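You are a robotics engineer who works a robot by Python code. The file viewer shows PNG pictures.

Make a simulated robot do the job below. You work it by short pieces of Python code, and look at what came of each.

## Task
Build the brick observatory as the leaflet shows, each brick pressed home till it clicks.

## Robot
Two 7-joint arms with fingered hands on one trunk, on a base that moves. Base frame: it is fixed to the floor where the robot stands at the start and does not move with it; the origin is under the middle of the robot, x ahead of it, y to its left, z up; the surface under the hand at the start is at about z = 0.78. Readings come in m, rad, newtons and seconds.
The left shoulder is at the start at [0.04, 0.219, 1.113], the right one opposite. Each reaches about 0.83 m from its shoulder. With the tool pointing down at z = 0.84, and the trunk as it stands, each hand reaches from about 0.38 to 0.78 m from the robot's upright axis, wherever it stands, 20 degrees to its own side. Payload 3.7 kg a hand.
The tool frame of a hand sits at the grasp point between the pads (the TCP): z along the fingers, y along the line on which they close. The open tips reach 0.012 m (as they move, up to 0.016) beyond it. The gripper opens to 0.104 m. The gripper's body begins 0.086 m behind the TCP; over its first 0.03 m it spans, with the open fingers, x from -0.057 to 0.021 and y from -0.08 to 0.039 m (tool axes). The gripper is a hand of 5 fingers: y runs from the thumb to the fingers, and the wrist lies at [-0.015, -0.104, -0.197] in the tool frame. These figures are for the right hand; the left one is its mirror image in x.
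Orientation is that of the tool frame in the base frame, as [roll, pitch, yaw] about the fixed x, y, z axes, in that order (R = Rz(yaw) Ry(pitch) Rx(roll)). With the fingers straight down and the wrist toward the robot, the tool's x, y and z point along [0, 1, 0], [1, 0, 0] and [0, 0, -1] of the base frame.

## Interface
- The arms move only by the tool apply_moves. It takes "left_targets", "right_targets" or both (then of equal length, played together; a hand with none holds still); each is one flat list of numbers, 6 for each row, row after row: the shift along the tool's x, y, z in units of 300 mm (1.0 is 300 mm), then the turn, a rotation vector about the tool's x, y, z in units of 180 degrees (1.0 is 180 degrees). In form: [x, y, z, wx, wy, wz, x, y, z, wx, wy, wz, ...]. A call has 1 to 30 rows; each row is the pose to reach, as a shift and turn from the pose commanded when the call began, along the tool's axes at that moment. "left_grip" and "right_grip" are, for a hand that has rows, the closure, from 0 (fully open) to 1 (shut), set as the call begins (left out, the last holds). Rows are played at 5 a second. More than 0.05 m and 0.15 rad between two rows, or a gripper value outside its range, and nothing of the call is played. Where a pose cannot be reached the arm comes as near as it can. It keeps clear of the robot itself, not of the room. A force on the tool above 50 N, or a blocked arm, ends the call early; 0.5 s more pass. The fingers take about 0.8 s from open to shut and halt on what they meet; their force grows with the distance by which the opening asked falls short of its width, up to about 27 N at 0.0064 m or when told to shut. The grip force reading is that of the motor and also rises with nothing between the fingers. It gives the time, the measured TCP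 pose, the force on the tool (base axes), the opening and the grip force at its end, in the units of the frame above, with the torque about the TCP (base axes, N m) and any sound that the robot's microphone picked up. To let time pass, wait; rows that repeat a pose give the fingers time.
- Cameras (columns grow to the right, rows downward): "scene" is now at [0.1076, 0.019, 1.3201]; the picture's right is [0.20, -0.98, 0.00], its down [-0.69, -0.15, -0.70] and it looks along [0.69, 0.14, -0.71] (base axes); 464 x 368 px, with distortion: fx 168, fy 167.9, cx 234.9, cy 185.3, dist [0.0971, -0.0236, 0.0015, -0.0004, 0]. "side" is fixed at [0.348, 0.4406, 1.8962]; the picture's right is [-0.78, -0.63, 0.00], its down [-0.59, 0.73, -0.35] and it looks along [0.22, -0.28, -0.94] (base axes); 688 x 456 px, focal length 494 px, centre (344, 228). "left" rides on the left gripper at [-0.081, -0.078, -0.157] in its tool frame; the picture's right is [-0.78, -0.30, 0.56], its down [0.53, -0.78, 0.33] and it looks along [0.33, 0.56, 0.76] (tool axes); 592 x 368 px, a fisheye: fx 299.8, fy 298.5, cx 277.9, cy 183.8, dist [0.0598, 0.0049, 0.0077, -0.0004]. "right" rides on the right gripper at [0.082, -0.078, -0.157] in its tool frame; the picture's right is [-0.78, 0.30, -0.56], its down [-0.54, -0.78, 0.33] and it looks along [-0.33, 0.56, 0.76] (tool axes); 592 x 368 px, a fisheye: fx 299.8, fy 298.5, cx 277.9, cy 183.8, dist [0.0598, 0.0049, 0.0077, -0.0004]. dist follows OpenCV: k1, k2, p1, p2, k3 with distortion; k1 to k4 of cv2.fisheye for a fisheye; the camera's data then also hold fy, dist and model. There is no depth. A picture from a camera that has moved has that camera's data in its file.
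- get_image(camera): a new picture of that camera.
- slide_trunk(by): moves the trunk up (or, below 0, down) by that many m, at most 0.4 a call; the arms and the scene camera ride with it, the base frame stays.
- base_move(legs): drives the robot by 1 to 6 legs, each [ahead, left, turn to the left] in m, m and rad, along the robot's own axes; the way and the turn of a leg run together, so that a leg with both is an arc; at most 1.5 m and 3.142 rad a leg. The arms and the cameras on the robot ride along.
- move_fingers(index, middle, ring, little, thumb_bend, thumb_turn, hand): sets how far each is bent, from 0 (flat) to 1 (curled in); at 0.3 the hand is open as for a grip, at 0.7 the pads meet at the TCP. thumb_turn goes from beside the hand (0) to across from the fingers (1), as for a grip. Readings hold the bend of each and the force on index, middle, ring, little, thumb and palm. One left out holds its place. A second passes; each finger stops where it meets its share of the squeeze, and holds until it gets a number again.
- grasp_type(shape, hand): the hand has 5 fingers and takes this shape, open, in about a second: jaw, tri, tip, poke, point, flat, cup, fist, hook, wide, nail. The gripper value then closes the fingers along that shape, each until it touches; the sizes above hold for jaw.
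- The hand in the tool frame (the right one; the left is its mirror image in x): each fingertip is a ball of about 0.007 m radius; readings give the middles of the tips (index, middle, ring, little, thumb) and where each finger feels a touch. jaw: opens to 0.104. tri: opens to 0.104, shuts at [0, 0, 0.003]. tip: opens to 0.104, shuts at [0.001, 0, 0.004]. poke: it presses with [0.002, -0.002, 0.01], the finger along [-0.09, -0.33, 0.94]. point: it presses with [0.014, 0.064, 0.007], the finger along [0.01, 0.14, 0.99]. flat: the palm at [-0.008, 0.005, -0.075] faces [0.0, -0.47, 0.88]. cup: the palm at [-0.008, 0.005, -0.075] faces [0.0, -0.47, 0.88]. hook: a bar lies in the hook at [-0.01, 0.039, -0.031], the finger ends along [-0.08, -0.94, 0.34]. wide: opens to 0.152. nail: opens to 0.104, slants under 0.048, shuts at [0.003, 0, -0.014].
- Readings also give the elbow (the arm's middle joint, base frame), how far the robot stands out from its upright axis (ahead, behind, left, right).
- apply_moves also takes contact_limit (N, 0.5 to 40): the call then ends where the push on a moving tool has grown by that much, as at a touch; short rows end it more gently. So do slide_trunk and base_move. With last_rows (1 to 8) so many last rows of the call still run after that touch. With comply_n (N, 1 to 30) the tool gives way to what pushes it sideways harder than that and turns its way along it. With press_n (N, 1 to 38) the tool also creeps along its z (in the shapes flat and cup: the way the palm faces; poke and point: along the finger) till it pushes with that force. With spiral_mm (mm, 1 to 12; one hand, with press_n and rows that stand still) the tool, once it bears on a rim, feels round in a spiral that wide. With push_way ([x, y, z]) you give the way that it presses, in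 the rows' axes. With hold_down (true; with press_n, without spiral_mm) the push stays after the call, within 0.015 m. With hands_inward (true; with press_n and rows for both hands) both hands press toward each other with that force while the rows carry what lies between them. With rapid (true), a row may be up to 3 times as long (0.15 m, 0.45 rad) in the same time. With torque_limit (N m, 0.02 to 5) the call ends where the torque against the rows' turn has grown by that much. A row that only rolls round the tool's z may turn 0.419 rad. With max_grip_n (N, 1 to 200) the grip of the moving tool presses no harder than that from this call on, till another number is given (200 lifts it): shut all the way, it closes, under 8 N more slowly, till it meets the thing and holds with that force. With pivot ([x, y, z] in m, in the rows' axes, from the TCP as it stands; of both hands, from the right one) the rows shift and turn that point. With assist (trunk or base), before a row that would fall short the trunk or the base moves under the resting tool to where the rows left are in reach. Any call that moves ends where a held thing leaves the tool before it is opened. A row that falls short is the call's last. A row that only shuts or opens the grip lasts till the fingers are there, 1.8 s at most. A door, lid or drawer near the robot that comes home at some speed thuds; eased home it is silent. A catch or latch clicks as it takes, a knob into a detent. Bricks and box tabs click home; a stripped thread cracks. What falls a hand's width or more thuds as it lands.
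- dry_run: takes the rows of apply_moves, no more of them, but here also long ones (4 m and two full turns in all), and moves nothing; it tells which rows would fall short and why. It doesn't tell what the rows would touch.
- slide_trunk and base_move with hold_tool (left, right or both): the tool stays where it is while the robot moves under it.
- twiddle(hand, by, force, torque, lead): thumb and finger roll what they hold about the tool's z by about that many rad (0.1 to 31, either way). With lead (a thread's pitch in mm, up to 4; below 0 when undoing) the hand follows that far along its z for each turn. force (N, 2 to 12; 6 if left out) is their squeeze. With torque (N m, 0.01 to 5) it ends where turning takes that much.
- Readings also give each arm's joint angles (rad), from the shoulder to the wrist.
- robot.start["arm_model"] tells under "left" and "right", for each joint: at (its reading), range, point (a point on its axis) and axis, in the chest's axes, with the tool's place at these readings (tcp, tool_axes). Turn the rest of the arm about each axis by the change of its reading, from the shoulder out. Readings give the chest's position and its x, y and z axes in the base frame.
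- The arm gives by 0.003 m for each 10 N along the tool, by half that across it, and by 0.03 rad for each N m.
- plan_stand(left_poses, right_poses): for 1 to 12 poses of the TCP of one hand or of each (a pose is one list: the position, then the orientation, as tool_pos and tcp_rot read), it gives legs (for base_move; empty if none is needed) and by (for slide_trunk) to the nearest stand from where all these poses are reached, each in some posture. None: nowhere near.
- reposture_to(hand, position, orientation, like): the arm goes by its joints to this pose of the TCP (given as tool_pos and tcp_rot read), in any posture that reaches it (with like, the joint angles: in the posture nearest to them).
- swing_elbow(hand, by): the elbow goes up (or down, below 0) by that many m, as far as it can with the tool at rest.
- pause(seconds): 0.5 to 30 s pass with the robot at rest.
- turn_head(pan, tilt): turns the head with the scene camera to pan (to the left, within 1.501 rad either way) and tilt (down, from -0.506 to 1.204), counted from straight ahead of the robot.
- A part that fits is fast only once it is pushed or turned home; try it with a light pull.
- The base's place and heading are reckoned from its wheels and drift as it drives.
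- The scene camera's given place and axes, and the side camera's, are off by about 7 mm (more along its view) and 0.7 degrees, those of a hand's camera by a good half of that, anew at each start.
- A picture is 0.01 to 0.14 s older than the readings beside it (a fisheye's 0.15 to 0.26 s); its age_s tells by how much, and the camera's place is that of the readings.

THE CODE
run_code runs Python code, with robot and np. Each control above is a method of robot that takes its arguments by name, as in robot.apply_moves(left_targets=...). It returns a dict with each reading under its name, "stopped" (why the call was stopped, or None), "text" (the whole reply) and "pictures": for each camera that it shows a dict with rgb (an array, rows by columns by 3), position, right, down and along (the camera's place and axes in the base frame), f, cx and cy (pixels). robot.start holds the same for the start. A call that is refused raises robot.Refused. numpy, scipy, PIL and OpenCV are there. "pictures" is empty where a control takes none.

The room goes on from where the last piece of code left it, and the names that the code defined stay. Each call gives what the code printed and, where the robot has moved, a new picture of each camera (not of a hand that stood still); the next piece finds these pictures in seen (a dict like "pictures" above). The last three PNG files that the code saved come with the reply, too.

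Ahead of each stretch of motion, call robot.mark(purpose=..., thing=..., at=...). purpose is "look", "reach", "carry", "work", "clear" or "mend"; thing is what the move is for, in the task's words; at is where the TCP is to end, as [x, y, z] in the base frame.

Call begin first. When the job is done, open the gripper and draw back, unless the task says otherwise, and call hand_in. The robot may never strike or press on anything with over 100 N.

Request:
begin()

```text
The code runs in /workdir/runs/start0.
time: 0.0
left_tool_pos: [0.4054, 0.2795, 1.0122]
left_tcp_rot: [-3.14, 0.001, 1.57]
left_wrist_force: [-0.6, 0.3, 0.3]
left_torque: [0.01, -0.01, 0.0]
left_grip_width: 0.1037
left_grip_force: 0.1
left_shape: jaw
left_bend: [0.3, 0.3, 0.3, 0.3, 0.3, 0.97]
left_finger forces: [0.0, 0.0, 0.0, 0.1, 0.1, 0.0]
left_fingertips: [[-0.0055, 0.0581, 0.0034], [0.0106, 0.059, 0.0046], [0.0284, 0.0602, 0.0002], [0.0423, 0.0572, -0.0191], [0.0001, -0.0588, 0.002]]
left_joint angles: [0.958, 1.094, -0.424, 2.299, 1.178, -1.813, 0.855]
left_elbow: [0.1756, 0.4986, 1.0384]
right_tool_pos: [0.5671, -0.1036, 1.0274]
right_tcp_rot: [-3.139, -0.001, 1.57]
right_wrist_force: [0.2, -0.3, 1.1]
right_torque: [-0.03, -0.01, -0.01]
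right_grip_width: 0.1036
right_grip_force: 0.0
right_shape: jaw
right_bend: [0.3, 0.3, 0.3, 0.3, 0.3, 0.97]
right_finger forces: [0.0, 0.0, 0.0, 0.1, 0.0, 0.0]
right_fingertips: [[0.0067, 0.0585, 0.0032], [-0.0112, 0.0591, 0.0036], [-0.0281, 0.0593, 0.0001], [-0.0432, 0.0575, -0.0191], [-0.0001, -0.0599, 0.0022]]
right_joint angles: [1.504, 0.485, -1.107, 1.634, -2.185, 1.672, -2.175]
right_elbow: [0.331, -0.3522, 1.1036]
trunk travel left (down, up): [-0.35, 0.121]
robot x, y, heading: [-0.0022, -0.0005, -0.002]
stands out: [0.644, 0.374, 0.576, 0.426]
chest position: [0.0026, 0.0011, 1.1122]
chest axes: [[1.0, 0.0, -0.0019], [0.0, 1.0, -0.0009], [0.0019, 0.0009, 1.0]]
head pan, tilt: [0.206, 0.787]
at 0 s; pictures: scene, right, left, side
```

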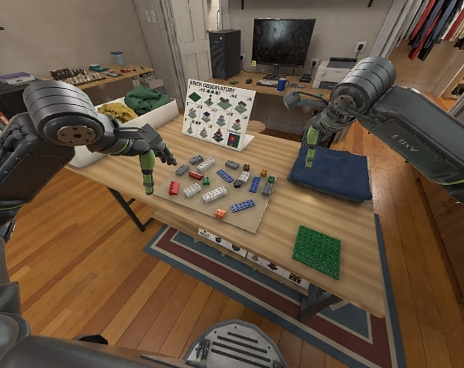

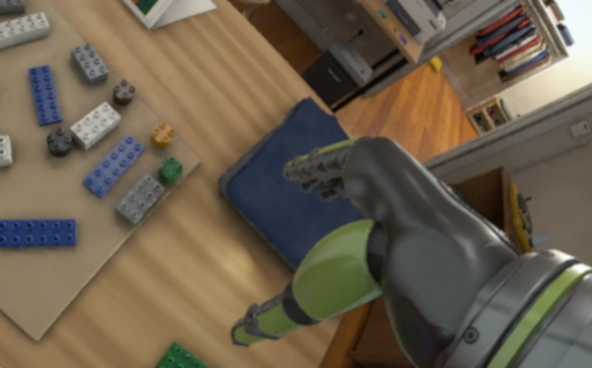

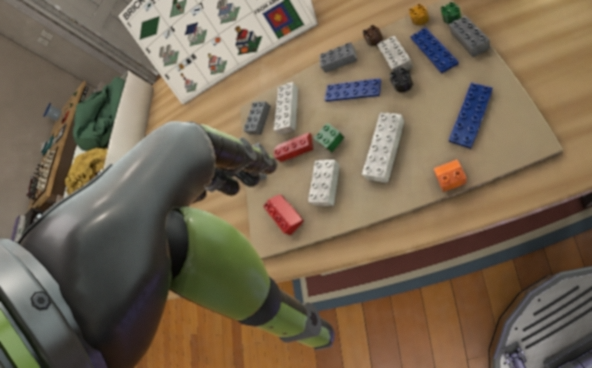

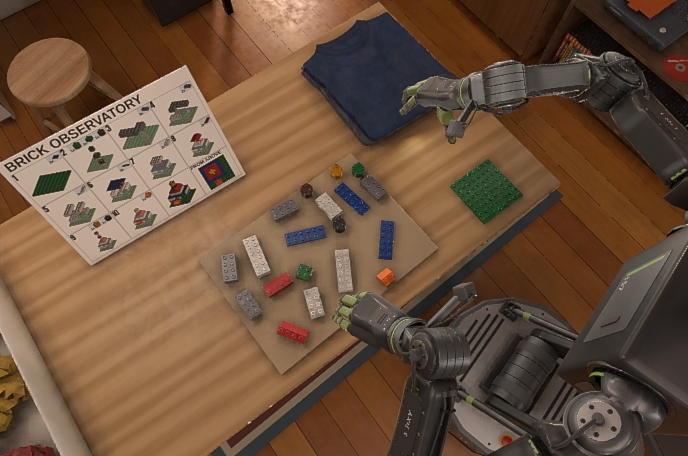

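```python
from PIL import Image
import cv2, os
print(robot.start.keys())
P=robot.start['pictures']
for k,v in P.items():
    print(k,{a:(b if a!='rgb' else b.shape) for a,b in v.items()})
def save(img,name,box=None,s=4):
    if box is not None:
        x0,y0,x1,y1=box
        img=img[y0:y1,x0:x1]
    im=cv2.resize(np.ascontiguousarray(img),None,fx=s,fy=s,interpolation=cv2.INTER_CUBIC)
    Image.fromarray(im).save(name)
save(P['side']['rgb'],'a.png',(0,55,255,275),5)
save(P['side']['rgb'],'b.png',(190,140,540,385),4)
save(P['scene']['rgb'],'c.png',(140,65,360,290),5)
print(robot.start['arm_model'])
```

```text
dict_keys(['stopped', 'text', 'time', 'left_tool_pos', 'left_tcp_rot', 'left_wrist_force', 'left_torque', 'left_grip_width', 'left_grip_force', 'left_shape', 'left_bend', 'left_finger forces', 'left_fingertips', 'left_joint angles', 'left_elbow', 'right_tool_pos', 'right_tcp_rot', 'right_wrist_force', 'right_torque', 'right_grip_width', 'right_grip_force', 'right_shape', 'right_bend', 'right_finger forces', 'right_fingertips', 'right_joint angles', 'right_elbow', 'trunk travel left (down, up)', 'robot x, y, heading', 'stands out', 'chest position', 'chest axes', 'head pan, tilt', 'pictures', 'arm_model'])
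scene {'position': array([0.1076, 0.019 , 1.3201]), 'right': array([ 2.050e-01, -9.788e-01,  5.000e-04]), 'down': array([-0.6946, -0.1459, -0.7044]), 'along': array([ 0.6895,  0.1441, -0.7098]), 'f': 168.0, 'cx': 234.9, 'cy': 185.3, 'fy': 167.9, 'dist': array([ 0.0971, -0.0236,  0.0015, -0.0004,  0.    ]), 'model': 'radial', 'age_s': 0.029, 'rgb': (368, 464, 3)}
right {'position': array([ 0.4892, -0.0217,  1.1844]), 'right': array([ 0.2946, -0.7763,  0.5573]), 'down': array([-0.7781, -0.5334, -0.3316]), 'along': array([ 0.5547, -0.3359, -0.7612]), 'f': 299.8, 'cx': 277.9, 'cy': 183.8, 'fy': 298.5, 'dist': array([ 0.0598,  0.0049,  0.0077, -0.0004]), 'model': 'fisheye', 'age_s': 0.194, 'rgb': (368, 592, 3)}
left {'position': array([0.3283, 0.1987, 1.1689]), 'right': array([-0.2959, -0.7759, -0.5572]), 'down': array([-0.7779,  0.5342, -0.331 ]), 'along': array([ 0.5544,  0.3355, -0.7616]), 'f': 299.8, 'cx': 277.9, 'cy': 183.8, 'fy': 298.5, 'dist': array([ 0.0598,  0.0049,  0.0077, -0.0004]), 'model': 'fisheye', 'age_s': 0.161, 'rgb': (368, 592, 3)}
side {'position': array([0.348 , 0.4406, 1.8962]), 'right': array([-0.7791, -0.6269,  0.    ]), 'down': array([-0.5862,  0.7284, -0.3547]), 'along': array([ 0.2224, -0.2763, -0.935 ]), 'f': 493.5, 'cx': 344.0, 'cy': 228.0, 'age_s': 0.032, 'rgb': (456, 688, 3)}
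{'left': {'at': [0.95871, 1.09397, -0.42481, 2.29947, 1.1781, -1.8127, 0.85556], 'range': [[-1.15192, 2.96706], [-0.40143, 2.56563], [-2.56563, 2.56563], [0.03491, 2.51327], [-2.86234, 2.86234], [-2.00713, 2.00713], [-3.00197, 3.00197]], 'point': [[0.0379, 0.1496, 0.0008], [0.0379, 0.2181, 0.0009], [0.0737, 0.3027, -0.0241], [0.1736, 0.4962, -0.0716], [0.2242, 0.4382, -0.0145], [0.2965, 0.2922, 0.1], [0.3297, 0.2923, 0.0562]], 'axis': [[0.0, -1.0, -0.0009], [0.573, -0.0008, 0.8196], [-0.3762, -0.8887, 0.2622], [0.4272, -0.4174, -0.8021], [-0.3629, 0.7333, -0.5749], [-0.6016, -0.6556, -0.4564], [-0.604, -0.0007, 0.797]], 'slides': [False, False, False, False, False, False, False], 'tcp': [0.4014, 0.2774, -0.097], 'tool_axes': [[-0.0001, 1.0, 0.0007], [1.0, 0.0001, 0.0027], [0.0027, 0.0007, -1.0]]}, 'right': {'at': [1.50378, 0.4852, -1.10741, 1.63398, -2.1855, 1.6722, -2.17433], 'range': [[-1.15192, 2.96706], [-0.40143, 2.56563], [-2.56563, 2.56563], [0.03491, 2.51327], [-2.86234, 2.86234], [-2.00713, 2.00713], [-3.00197, 3.00197]], 'point': [[0.0379, -0.1517, 0.0005], [0.0379, -0.2202, 0.0005], [0.1219, -0.2646, -0.0051], [0.3268, -0.3523, -0.0096], [0.3814, -0.2839, 0.0294], [0.4588, -0.1209, 0.1135], [0.492, -0.1208, 0.0697]], 'axis': [[0.0, -1.0, -0.0009], [-0.0651, 0.0009, -0.9979], [0.8827, -0.4664, -0.058], [-0.1498, -0.3963, 0.9058], [0.3889, 0.8187, 0.4225], [-0.6563, 0.568, -0.4967], [0.6039, 0.0008, -0.797]], 'slides': [False, False, False, False, False, False, False], 'tcp': [0.5638, -0.1057, -0.0834], 'tool_axes': [[0.0, 1.0, 0.001], [1.0, 0.0, 0.0027], [0.0027, 0.001, -1.0]]}}
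at 0 s; pictures: a.png, b.png, c.png
```

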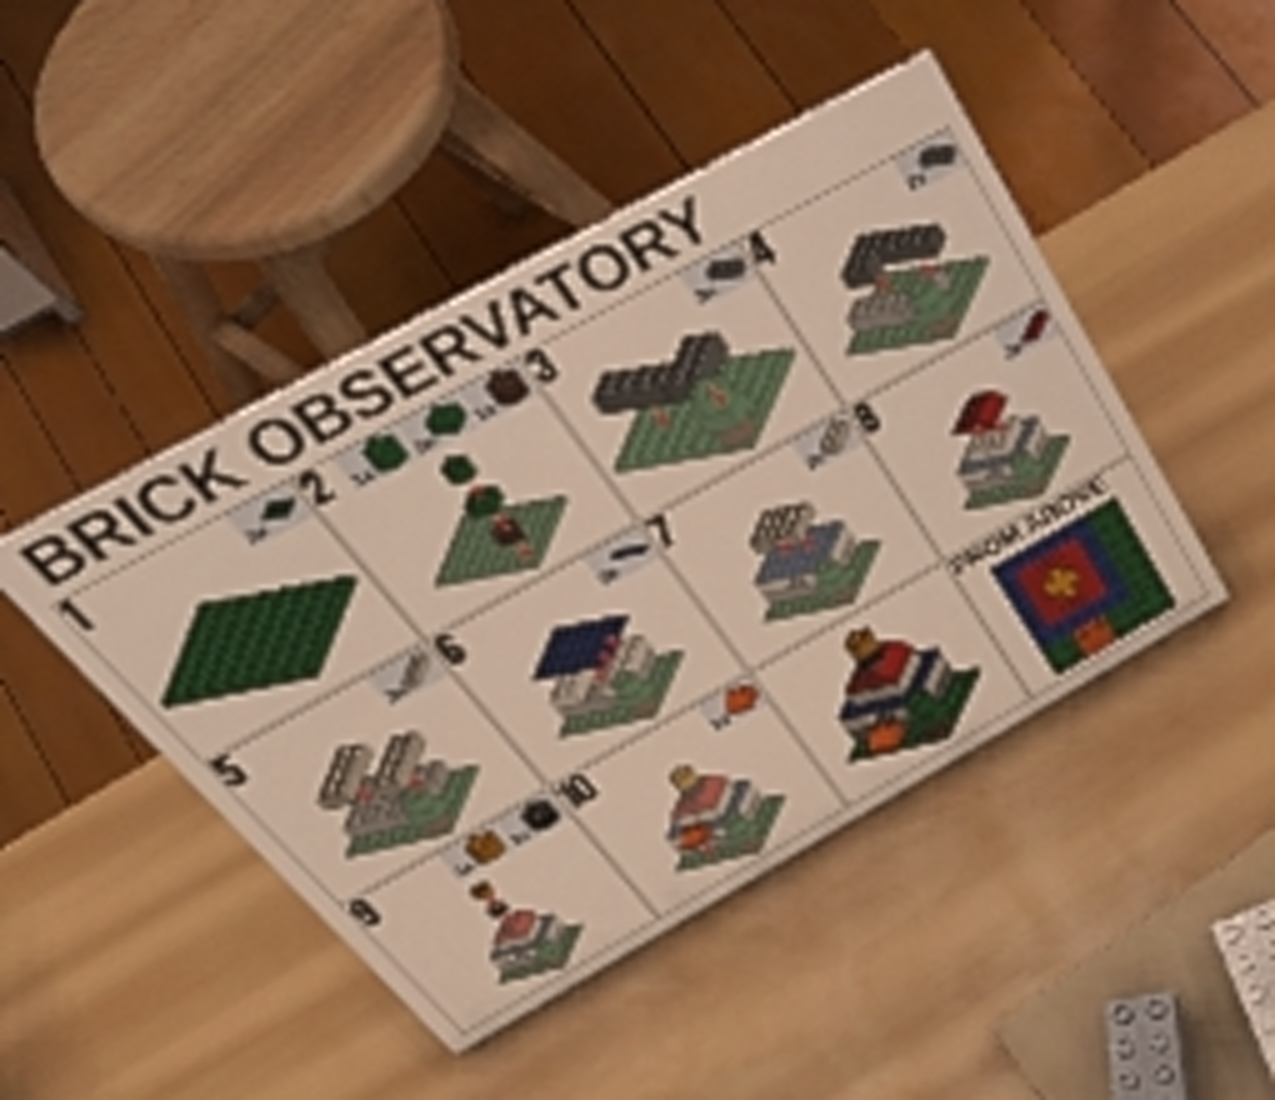

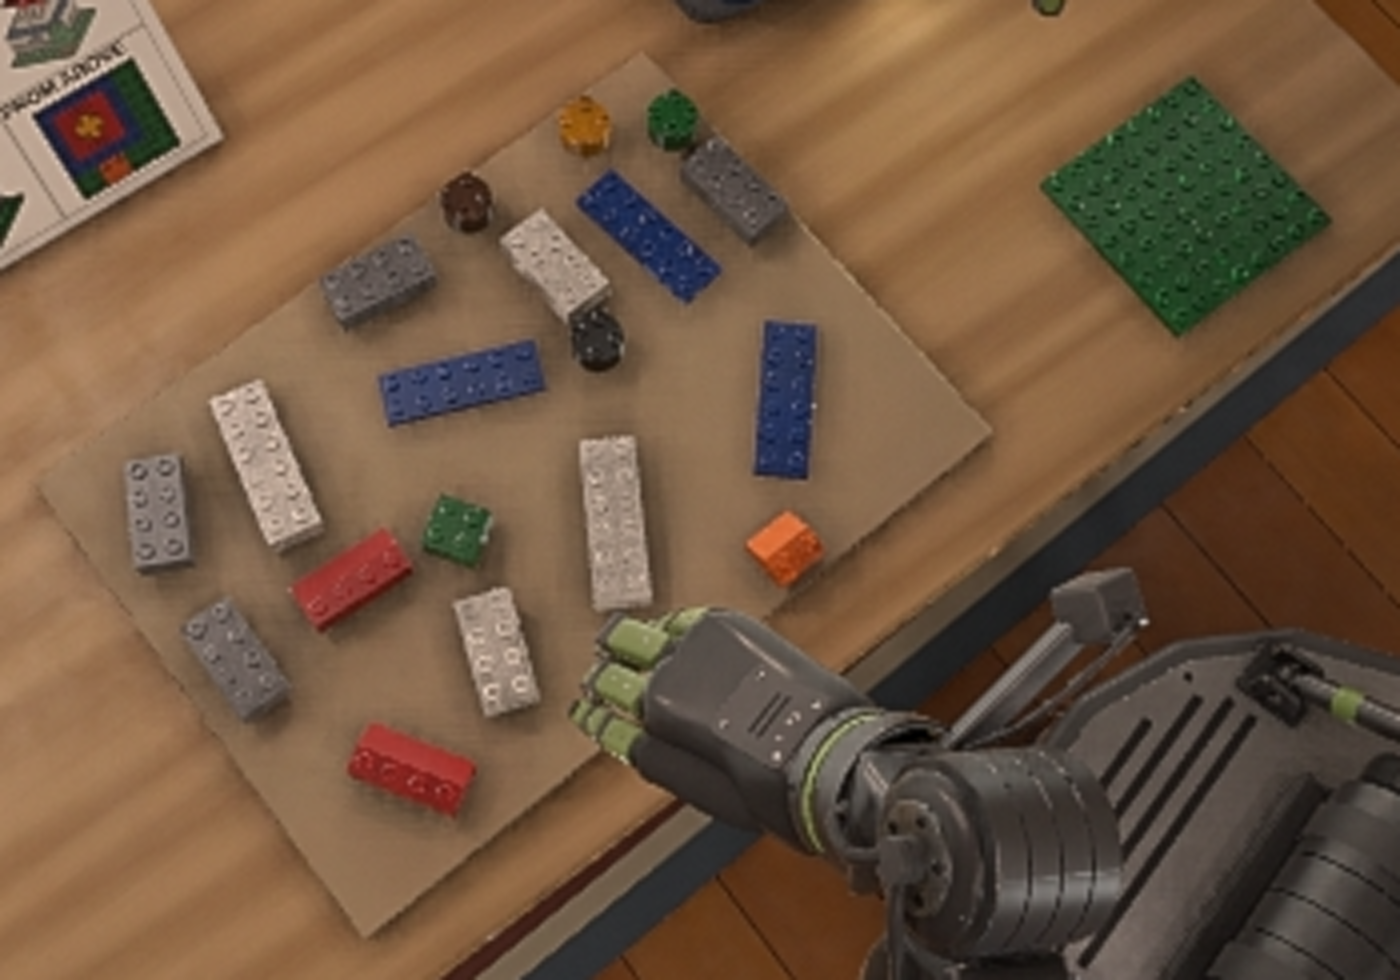

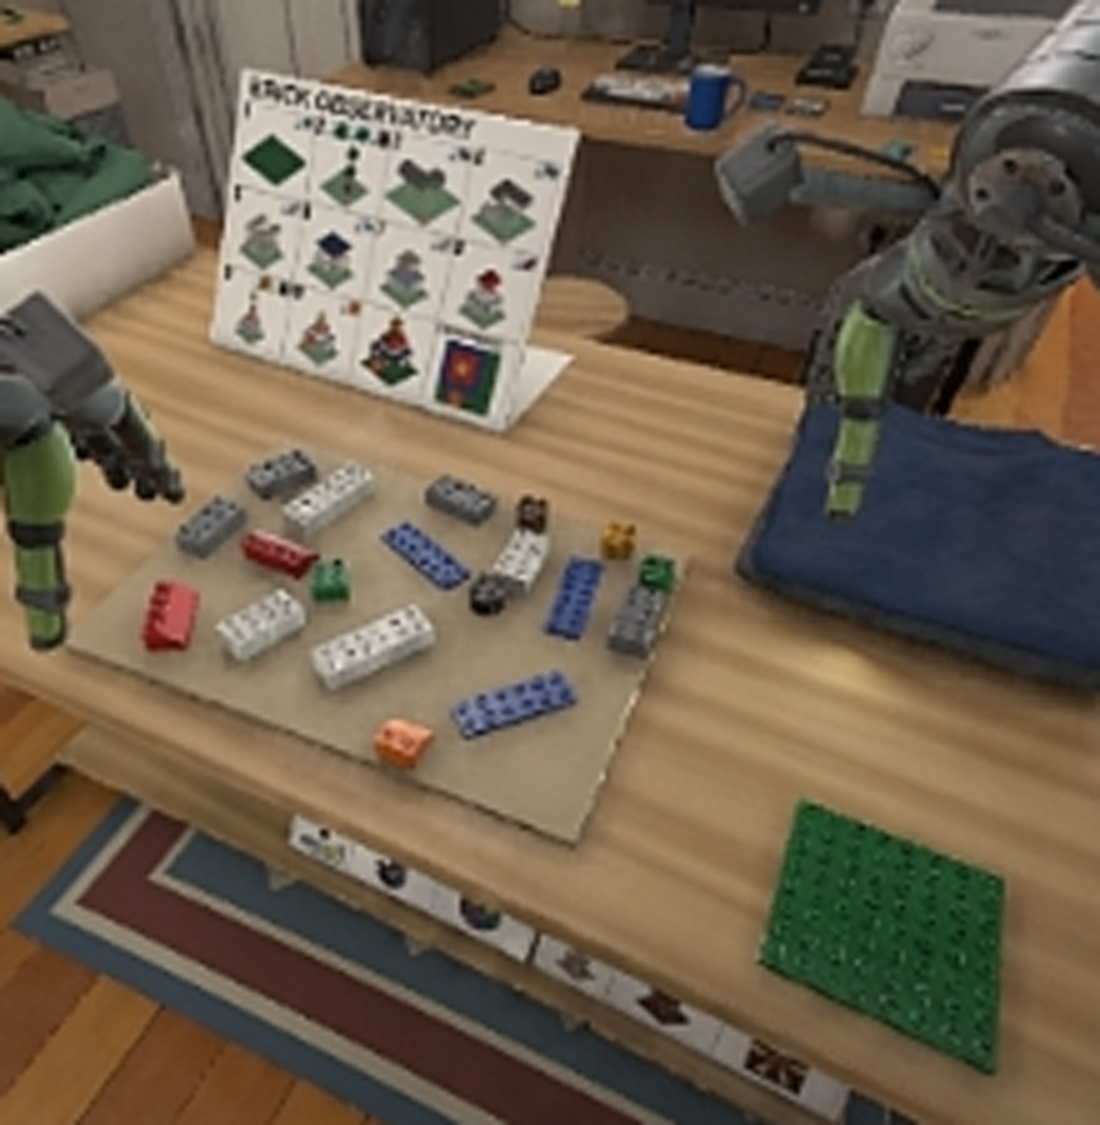

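```python
from scipy.spatial.transform import Rotation as Rot
from scipy.optimize import least_squares
np.set_printoptions(precision=4,suppress=True,linewidth=160)
def camR(c):
    R=np.array([c['right'],c['down'],c['along']],float).T
    u,s,vt=np.linalg.svd(R); return u@vt
def proj(c,X):
    X=np.asarray(X,float); sh=X.shape[:-1]
    Y=(X.reshape(-1,3)-c['position'])@camR(c)
    f=c['f']; fy=c.get('fy',f); m=c.get('model')
    if m=='fisheye':
        r=np.hypot(Y[:,0],Y[:,1])+1e-12; th=np.arctan2(r,Y[:,2]); k=c['dist']
        td=th*(1+k[0]*th**2+k[1]*th**4+k[2]*th**6+k[3]*th**8)
        x=Y[:,0]/r*td; y=Y[:,1]/r*td
    else:
        x=Y[:,0]/Y[:,2]; y=Y[:,1]/Y[:,2]
        if m=='radial':
            k1,k2,p1,p2,k3=c['dist']; r2=x*x+y*y; g=1+k1*r2+k2*r2**2+k3*r2**3
            x,y=x*g+2*p1*x*y+p2*(r2+2*x*x), y*g+p1*(r2+2*y*y)+2*p2*x*y
    return np.stack([f*x+c['cx'],fy*y+c['cy']],-1).reshape(sh+(2,))
def ray(c,uv):
    uv=np.asarray(uv,float).reshape(-1,2)
    f=c['f']; fy=c.get('fy',f); m=c.get('model')
    x=(uv[:,0]-c['cx'])/f; y=(uv[:,1]-c['cy'])/fy
    if m=='fisheye':
        td=np.hypot(x,y)+1e-12; k=c['dist']; th=td.copy()
        for i in range(30): th=td/(1+k[0]*th**2+k[1]*th**4+k[2]*th**6+k[3]*th**8)
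        d=np.stack([x/td*np.sin(th),y/td*np.sin(th),np.cos(th)],-1)
    else:
        if m=='radial':
            k1,k2,p1,p2,k3=c['dist']; x0,y0=x.copy(),y.copy()
            for i in range(40):
                r2=x*x+y*y; g=1+k1*r2+k2*r2**2+k3*r2**3
                x,y=(x0-2*p1*x*y-p2*(r2+2*x*x))/g,(y0-p1*(r2+2*y*y)-2*p2*x*y)/g
        d=np.stack([x,y,np.ones_like(x)],-1); d/=np.linalg.norm(d,axis=1)[:,None]
    return d@camR(c).T
def onz(c,uv,z):
    d=ray(c,uv); t=(z-c['position'][2])/d[:,2]
    return c['position']+d*t[:,None]
def tri(obs):
    A=np.zeros((3,3));b=np.zeros(3)
    for c,uv in obs:
        d=ray(c,uv)[0]; M=np.eye(3)-np.outer(d,d); A+=M; b+=M@c['position']
    X=np.linalg.solve(A,b)
    return X,[proj(c,X)-np.array(uv) for c,uv in obs]
def topview(c,xr,yr,z,res=0.0005):
    # picture up = +x, picture right = -y
    xs=np.arange(xr[1],xr[0],-res); ys=np.arange(yr[1],yr[0],-res)
    G=np.stack(np.broadcast_arrays(xs[:,None],ys[None,:],z),-1)
    uv=proj(c,G).astype(np.float32)
    return cv2.remap(c['rgb'],uv[...,0],uv[...,1],cv2.INTER_CUBIC)
# crop px -> original px
def unc(p,box,s): return (np.array(p,float)+0.5)/s-0.5+np.array(box[:2])
S=P['side'];C=P['scene']
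ls=unc([[ -15,540],[928,50],[1228,597],[457,1052]],(0,55),5)
lc=unc([[243,70],[580,130],[505,432],[210,340]],(140,65),5)
for a,b in zip(ls,lc): print(tri([(S,a),(C,b)]))
ps=unc([[1040,186],[1192,76],[1333,218],[1180,336]],(190,140),4)
pc=unc([[800,800],[1005,878],[995,1072],[760,962]],(140,65),5)
for a,b in zip(ps,pc): print(tri([(S,a),(C,b)]))
ms=unc([[38,487],[642,52],[992,430],[367,938]],(190,140),4)
print(onz(S,ms,0.78)); print(onz(S,ps,0.785))
W,H=1500,1100
M=cv2.getPerspectiveTransform(np.float32(ls),np.float32([[0,0],[W,0],[W,H],[0,H]]))
Image.fromarray(cv2.warpPerspective(S['rgb'],M,(W,H),flags=cv2.INTER_LANCZOS4)).save('a.png')
Image.fromarray(topview(S,(0.25,0.8),(-0.35,0.5),0.79,0.0006)).save('b.png')
```

```text
(array([1.1585, 0.5079, 1.046 ]), [array([-0.1155,  1.157 ]), array([ 0.337 , -0.2115])])
(array([1.0437, 0.1108, 1.0443]), [array([ 0.1013, -0.3585]), array([-0.1406,  0.0944])])
(array([0.8978, 0.1532, 0.7848]), [array([ 0.1157, -0.672 ]), array([-0.2696,  0.1498])])
(array([1.0155, 0.5546, 0.7872]), [array([ 0.0176, -0.5658]), array([-0.186 ,  0.0987])])
(array([ 0.4773, -0.1383,  0.7891]), [array([ 0.1154, -0.3726]), array([-0.2629,  0.0983])])
(array([ 0.4455, -0.2605,  0.7917]), [array([ 0.14  , -0.2747]), array([-0.2631,  0.0501])])
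(array([ 0.3238, -0.2296,  0.792 ]), [array([-0.1447,  0.3664]), array([ 0.3672, -0.0793])])
(array([ 0.3547, -0.1068,  0.791 ]), [array([ 0.0082, -0.048 ]), array([-0.0348,  0.0164])])
[[ 0.8269  0.3905  0.78  ]
 [ 0.731  -0.0604  0.78  ]
 [ 0.409   0.0088  0.78  ]
 [ 0.5065  0.4609  0.78  ]]
[[ 0.4774 -0.1394  0.785 ]
 [ 0.446  -0.2639  0.785 ]
 [ 0.3239 -0.2349  0.785 ]
 [ 0.3546 -0.1096  0.785 ]]
at 0 s; pictures: a.png, b.png
```

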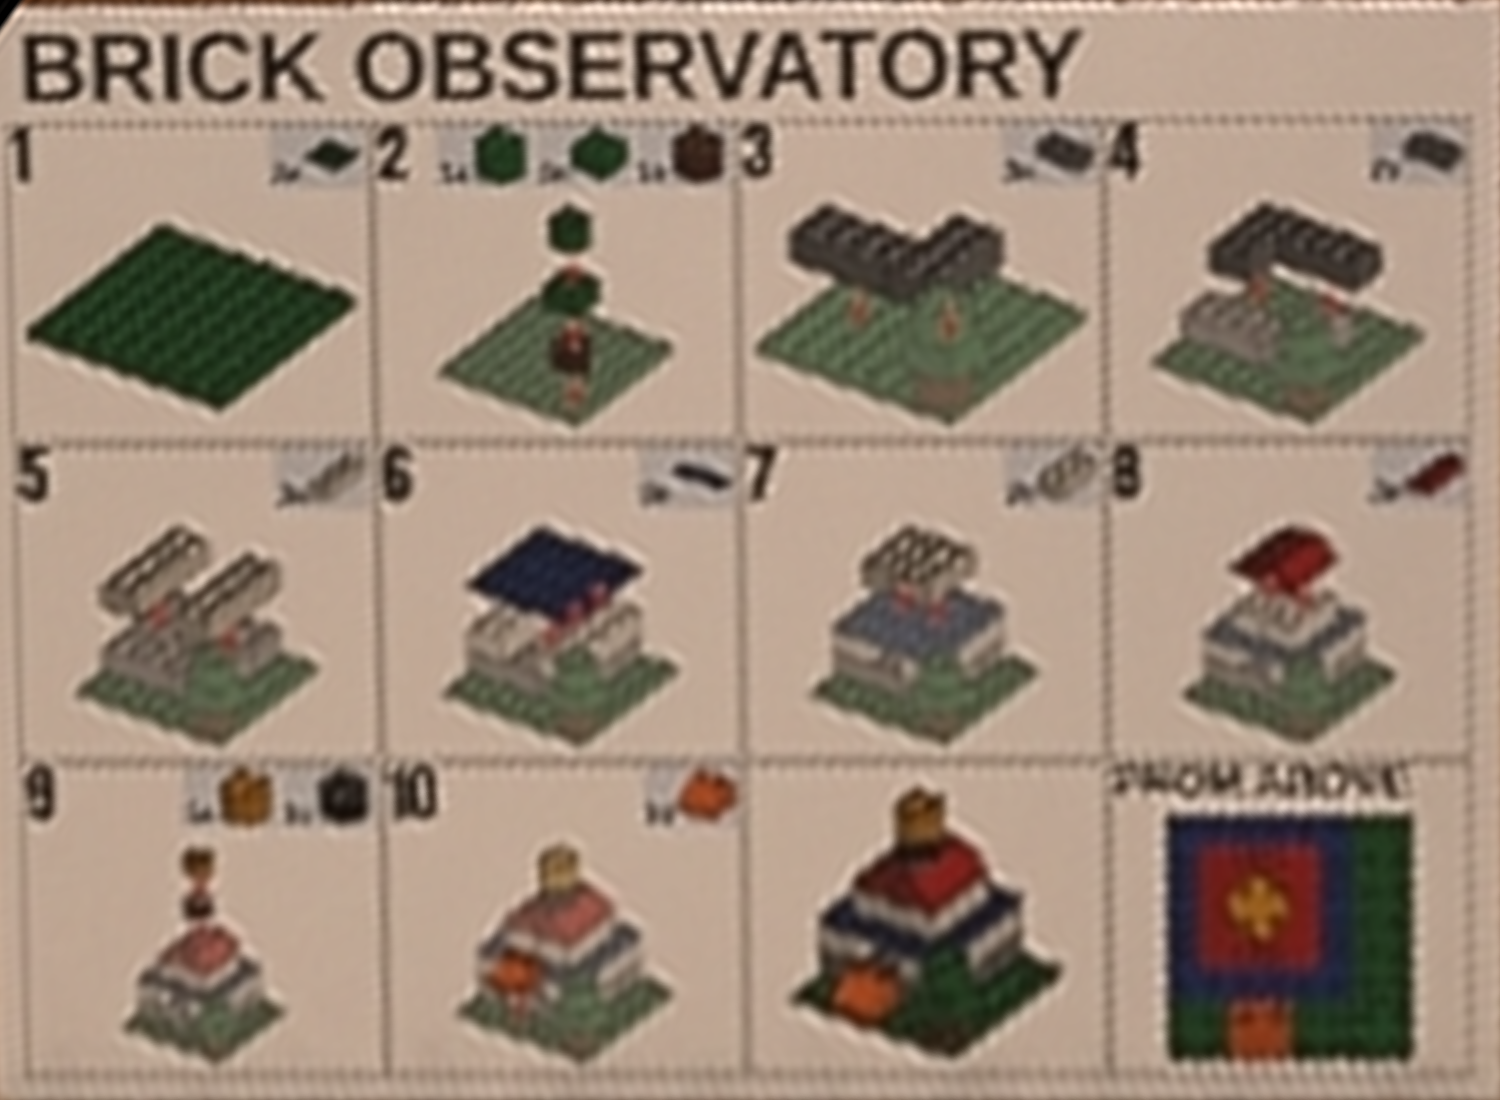

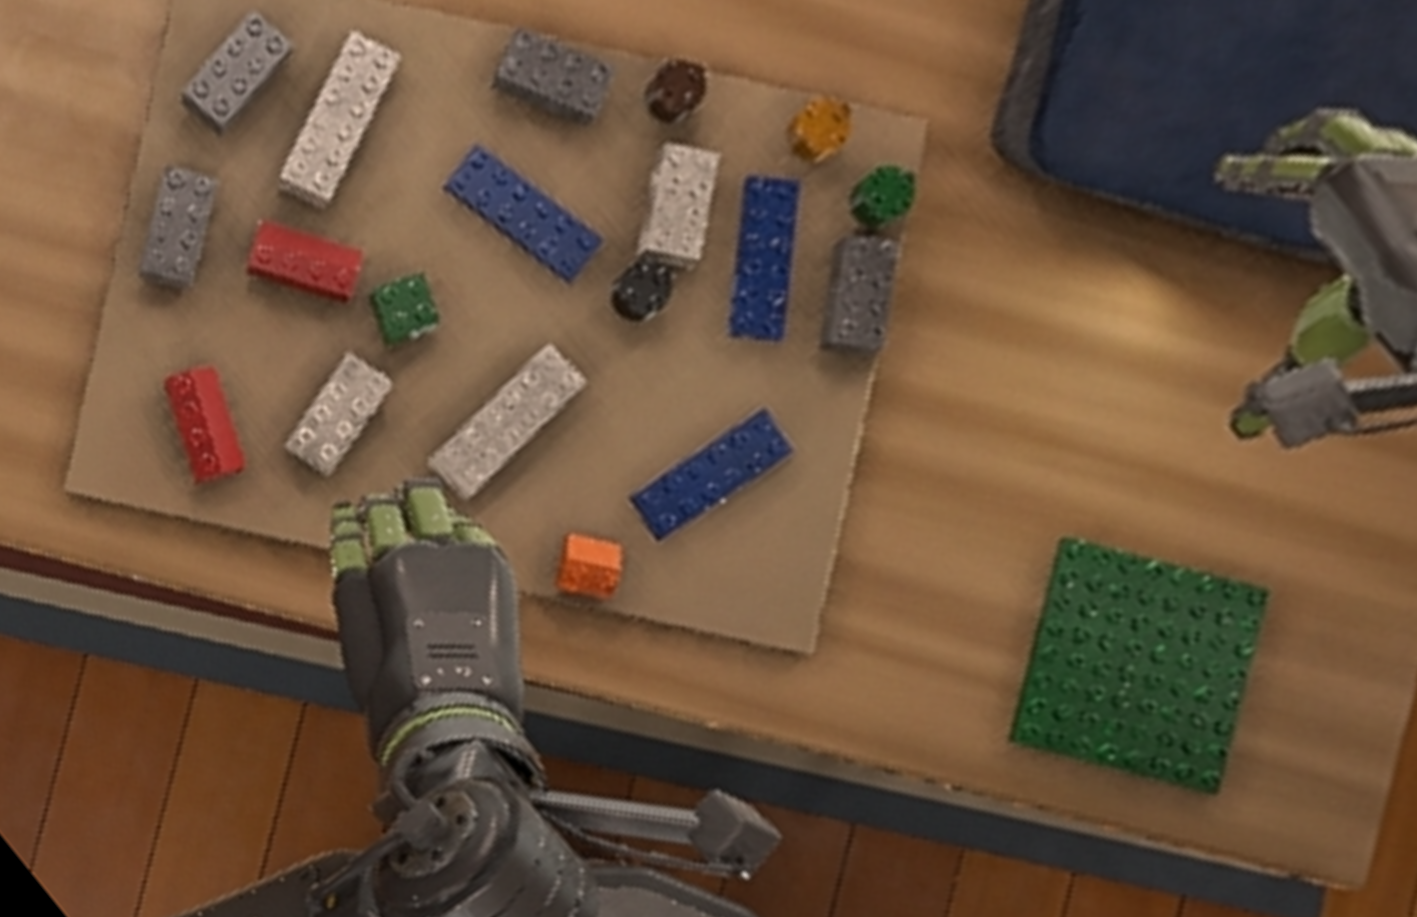

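```python
def grab(cam,n=1):
    ims=[]
    for i in range(n):
        r=robot.get_image(camera=cam)
        c=r['pictures'][cam]; ims.append(c['rgb'].astype(np.float32))
    c=dict(c); c['f32']=np.mean(ims,0); c['rgb']=np.clip(c['f32']+0.5,0,255).astype(np.uint8); c['sd']=float(np.std(ims,0).mean()); c['r']={k:v for k,v in r.items() if k!='pictures'}
    return c
A0={k:grab(k,8) for k in ['side','scene','left','right']}
for k,v in A0.items(): print(k,v['sd'],v['position'],v['r'].keys())
print(A0['left']['r'].get('text'))
save(A0['left']['rgb'],'a.png',(230,0,580,260),4)
save(A0['right']['rgb'],'b.png',(0,0,230,270),5)
im=cv2.warpPerspective(A0['side']['rgb'],M,(W,H),flags=cv2.INTER_LANCZOS4)
im=(255*(im/255.)**0.6).astype(np.uint8)
save(im,'c.png',(740,120,1480,760),2)
```

```text
side 0.690590500831604 [0.348  0.4406 1.8962] dict_keys(['stopped', 'text', 'taken'])
scene 0.6905397176742554 [0.1076 0.019  1.3201] dict_keys(['stopped', 'text', 'taken'])
left 5.057715892791748 [0.3283 0.1987 1.1689] dict_keys(['stopped', 'text', 'taken'])
right 4.1436591148376465 [ 0.4892 -0.0217  1.1844] dict_keys(['stopped', 'text', 'taken'])
taken
at 0 s; pictures: a.png, b.png, c.png
```

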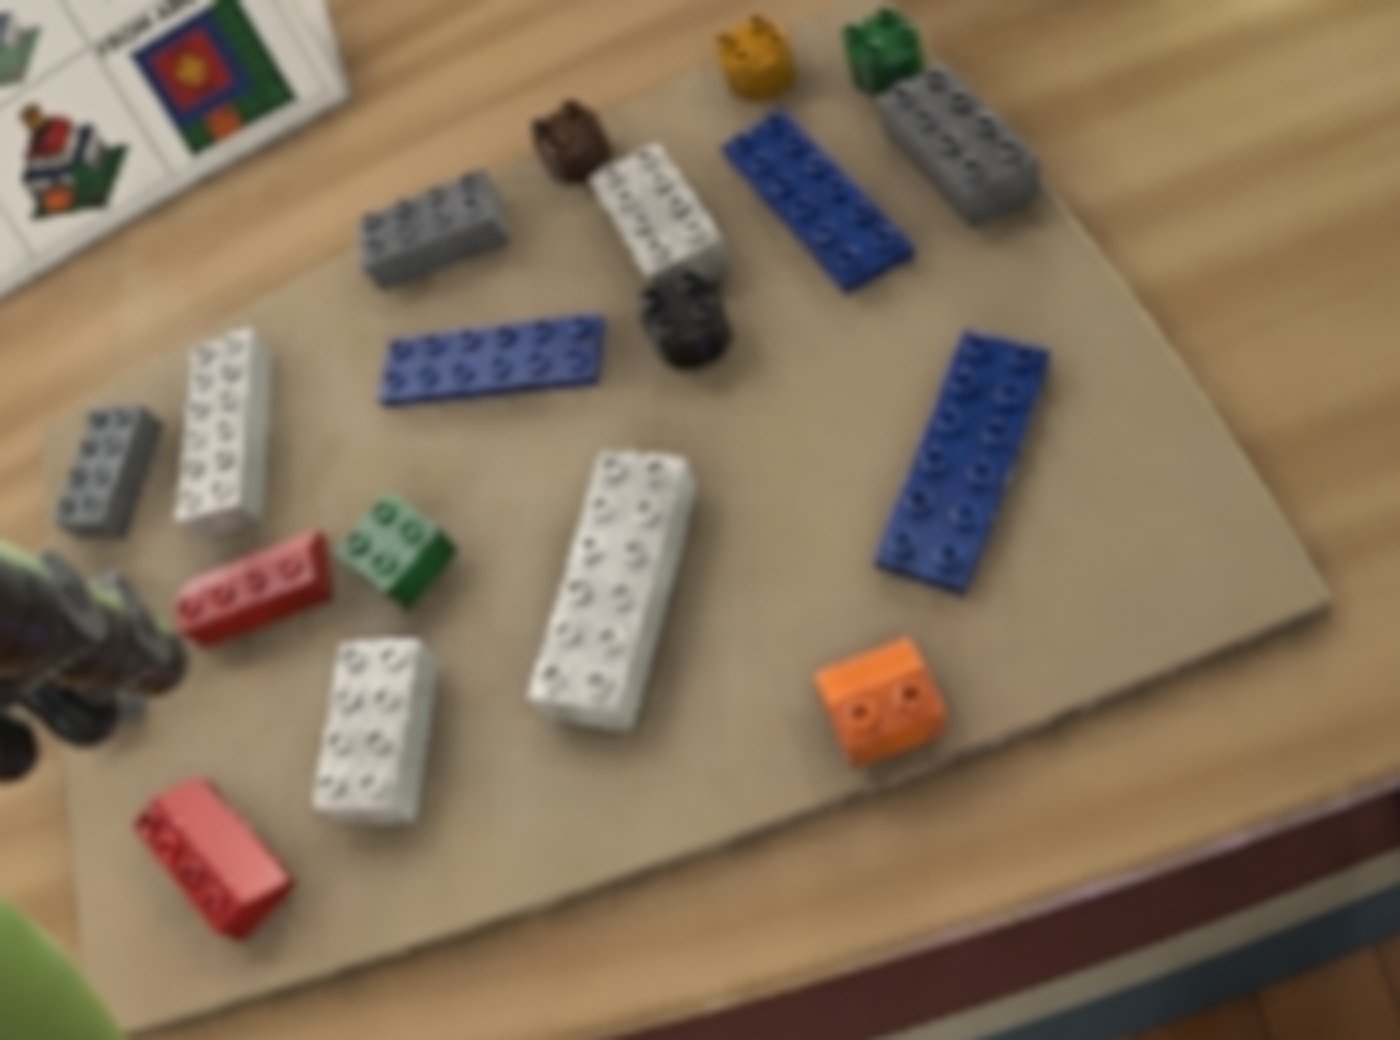

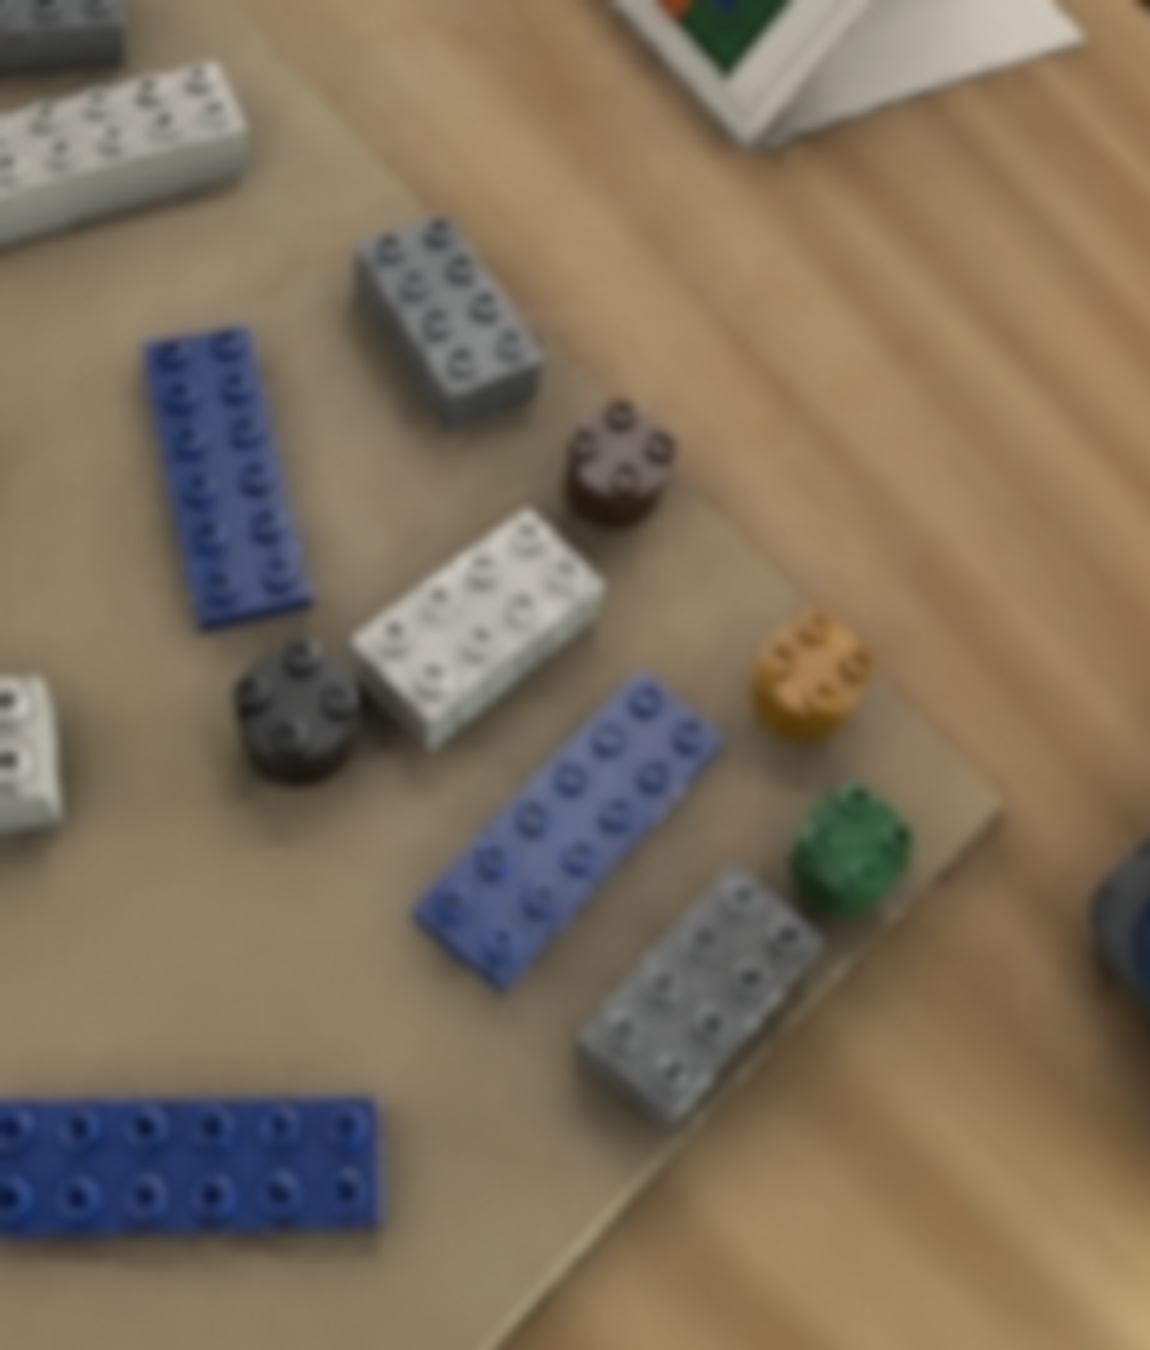

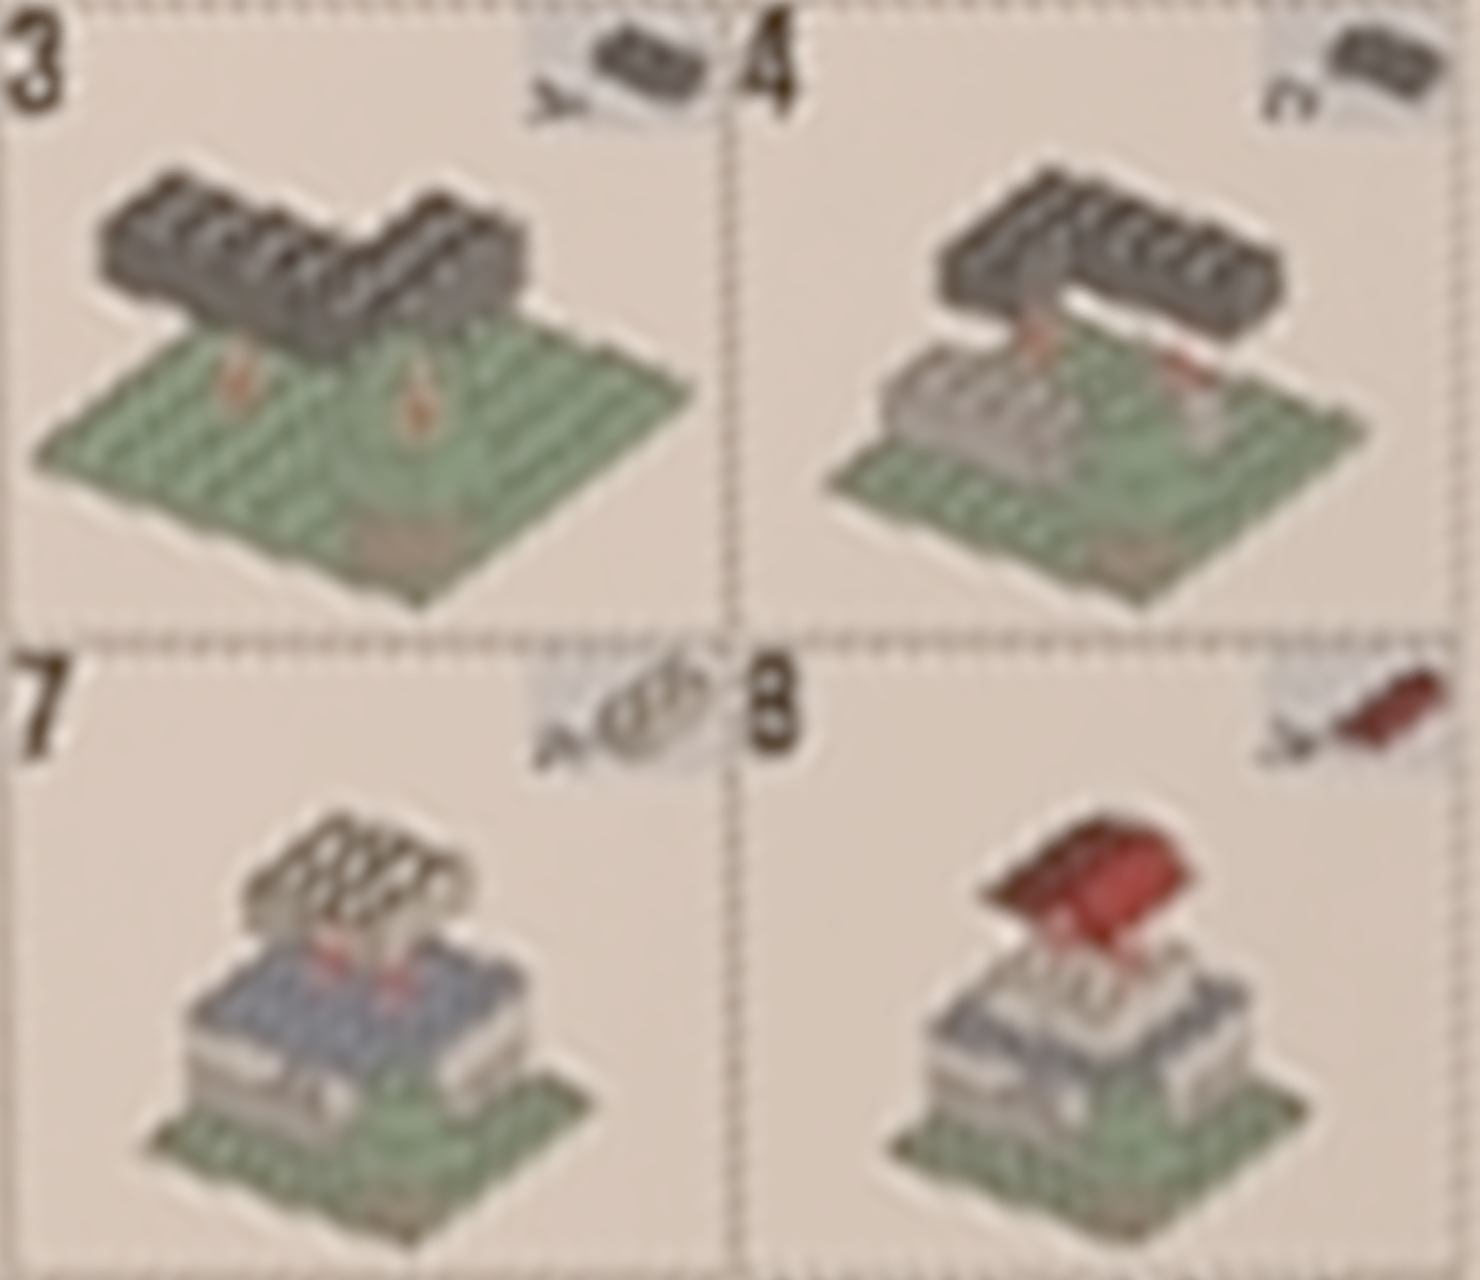

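```python
AM=robot.start['arm_model']
st=robot.start
chest0=np.array(st['chest position']); 
def Rrpy(r): return Rot.from_euler('xyz',r).as_matrix()
def Rdown(yaw):  # yaw = heading (deg) of the tool's y axis (thumb->fingers) in the base frame
    a=np.radians(yaw); y=np.array([np.cos(a),np.sin(a),0]); z=np.array([0,0,-1.]); return np.array([np.cross(y,z),y,z]).T
def rodr(a,t):
    K=np.array([[0,-a[2],a[1]],[a[2],0,-a[0]],[-a[1],a[0],0]]); return np.eye(3)+np.sin(t)*K+(1-np.cos(t))*K@K
ARM={}
for h in AM:
    m=AM[h]; ax=np.array(m['axis']); ax/=np.linalg.norm(ax,axis=1)[:,None]
    ARM[h]=dict(q0=np.array(m['at']),pt=np.array(m['point']),ax=ax,tcp=np.array(m['tcp']),R=np.array(m['tool_axes']).T,rg=np.array(m['range']))
def fk(h,q,full=False):
    m=ARM[h]; R=np.eye(3); t=np.zeros(3); pts=[];axs=[]
    for i in range(7):
        pts.append(R@m['pt'][i]+t); axs.append(R@m['ax'][i])
        Ri=rodr(m['ax'][i],q[i]-m['q0'][i]); t=t+R@(m['pt'][i]-Ri@m['pt'][i]); R=R@Ri
    p=R@m['tcp']+t; Rt=R@m['R']
    return (p,Rt,np.array(pts),np.array(axs)) if full else (p,Rt)
def ik(h,p,R,q,it=60,mar=0.08):
    m=ARM[h]; q=np.array(q,float); lo=m['rg'][:,0]+mar; hi=m['rg'][:,1]-mar
    for k in range(it):
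        pp,RR,pts,axs=fk(h,q,True)
        e=np.r_[p-pp,0.25*Rot.from_matrix(R@RR.T).as_rotvec()]
        if np.linalg.norm(e)<3e-4: break
        J=np.r_[np.cross(axs,pp-pts).T,0.25*axs.T]
        w=np.ones(7)
        for rep in range(3):
            Jw=J*w; dq=w*(Jw.T@np.linalg.solve(Jw@Jw.T+3e-4*np.eye(6),e))
            bad=((q<=lo+1e-6)&(dq<0))|((q>=hi-1e-6)&(dq>0))
            if not bad.any(): break
            w[bad]=0
        dq*=min(1,0.3/ (np.abs(dq).max()+1e-9))
        q=np.clip(q+dq,lo,hi)
    return q,np.linalg.norm(e)
def ikpath(h,p,R,q,n=8):
    p0,R0=fk(h,q); rv=Rot.from_matrix(R@R0.T).as_rotvec()
    for s in np.linspace(0,1,n+1)[1:]:
        q,e=ik(h,p0+s*(p-p0),Rot.from_rotvec(rv*s).as_matrix()@R0,q,it=15 if s<1 else 50)
    return q,e
spots={'plate':(0.41,-0.18,0.80),'plateTop':(0.41,-0.18,0.92),'brown':(0.745,0.095,0.80),'greyFL':(0.755,0.357,.80),'greyL':(0.66,0.39,.8),'red':(0.545,0.378,.8),'gsq':(0.615,0.257,.8),'greyM':(0.755,0.168,.8),'w6':(0.545,0.195,.8),'orange':(0.46,0.147,.8),'blueN':(0.515,0.072,.8),'greyR':(0.625,-0.017,.8),'yellow':(0.722,0.007,.8)}
for h in ['left','right']:
    print(h)
    for k,v in spots.items():
        out=[]
        for sgn in (-1,1):
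            q,e=ikpath(h,np.array(v)-chest0,Rdown(0),ARM[h]['q0'])
            row=[]
            for yaw in range(0,166,15):
                q,e=ikpath(h,np.array(v)-chest0,Rdown(sgn*yaw),q,2)
                if e<1e-3: row.append(sgn*yaw)
            out+=row
        print('  ',k,sorted(set(out)))
```

```text
left
   plate [-135, -120, -105, -90, -75, -60, -45, -30, -15, 0, 15]
   plateTop [-135, -120, -105, -90, -75, -60, -45, -30, -15, 0]
   brown []
   greyFL []
   greyL [-30, -15, 0, 15, 30, 45, 60, 75]
   red [-90, -75, -60, -45, -30, -15, 0, 15, 30, 45, 60, 75, 90, 105, 120, 135, 150]
   gsq [-75, -60, -45, -30, -15, 0, 15, 30, 45, 60, 75, 90, 105]
   greyM []
   w6 [-135, -120, -105, -90, -75, -60, -45, -30, -15, 0, 15, 30, 45, 60, 75, 90, 105, 120, 135, 150]
   orange [-165, -150, -135, -120, -105, -90, -75, -60, -45, -30, -15, 0, 15, 30, 45, 60, 75, 90]
   blueN [-165, -150, -135, -120, -105, -90, -75, -60, -45, -30, -15, 0, 15, 30, 45, 60, 75, 90, 105, 120]
   greyR [-75, -60, -45, -30, -15, 0, 15, 30, 45]
   yellow []
right
   plate [-165, -150, -135, -120, -105, -90, -75, -60, -45, -30, -15, 0, 15, 30, 45]
   plateTop [-165, -150, -135, -120, -105, -90, -75, -60, -45, -30, -15, 0, 15, 30, 45]
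   brown []
   greyFL []
   greyL []
   red []
   gsq []
   greyM []
   w6 [15, 30, 45]
   orange [-30, -15, 0, 15, 30, 45, 60]
   blueN [-60, -45, -30, -15, 0, 15, 30, 45, 60]
   greyR [-60, -45, -30, -15, 0, 15, 30]
   yellow []
at 0 s; pictures: none, as the robot has not moved
```

```python
def gam(im,g=0.7): return (255*(im/255.)**g).astype(np.uint8)
save(gam(A0['scene']['rgb']),'a.png',(60,140,420,368),4)
save(gam(A0['side']['rgb']),'b.png',(200,140,688,456),3)
save(gam(A0['left']['rgb']),'c.png',(230,130,592,368),3)
```

```text
at 0 s; pictures: a.png, b.png, c.png
```

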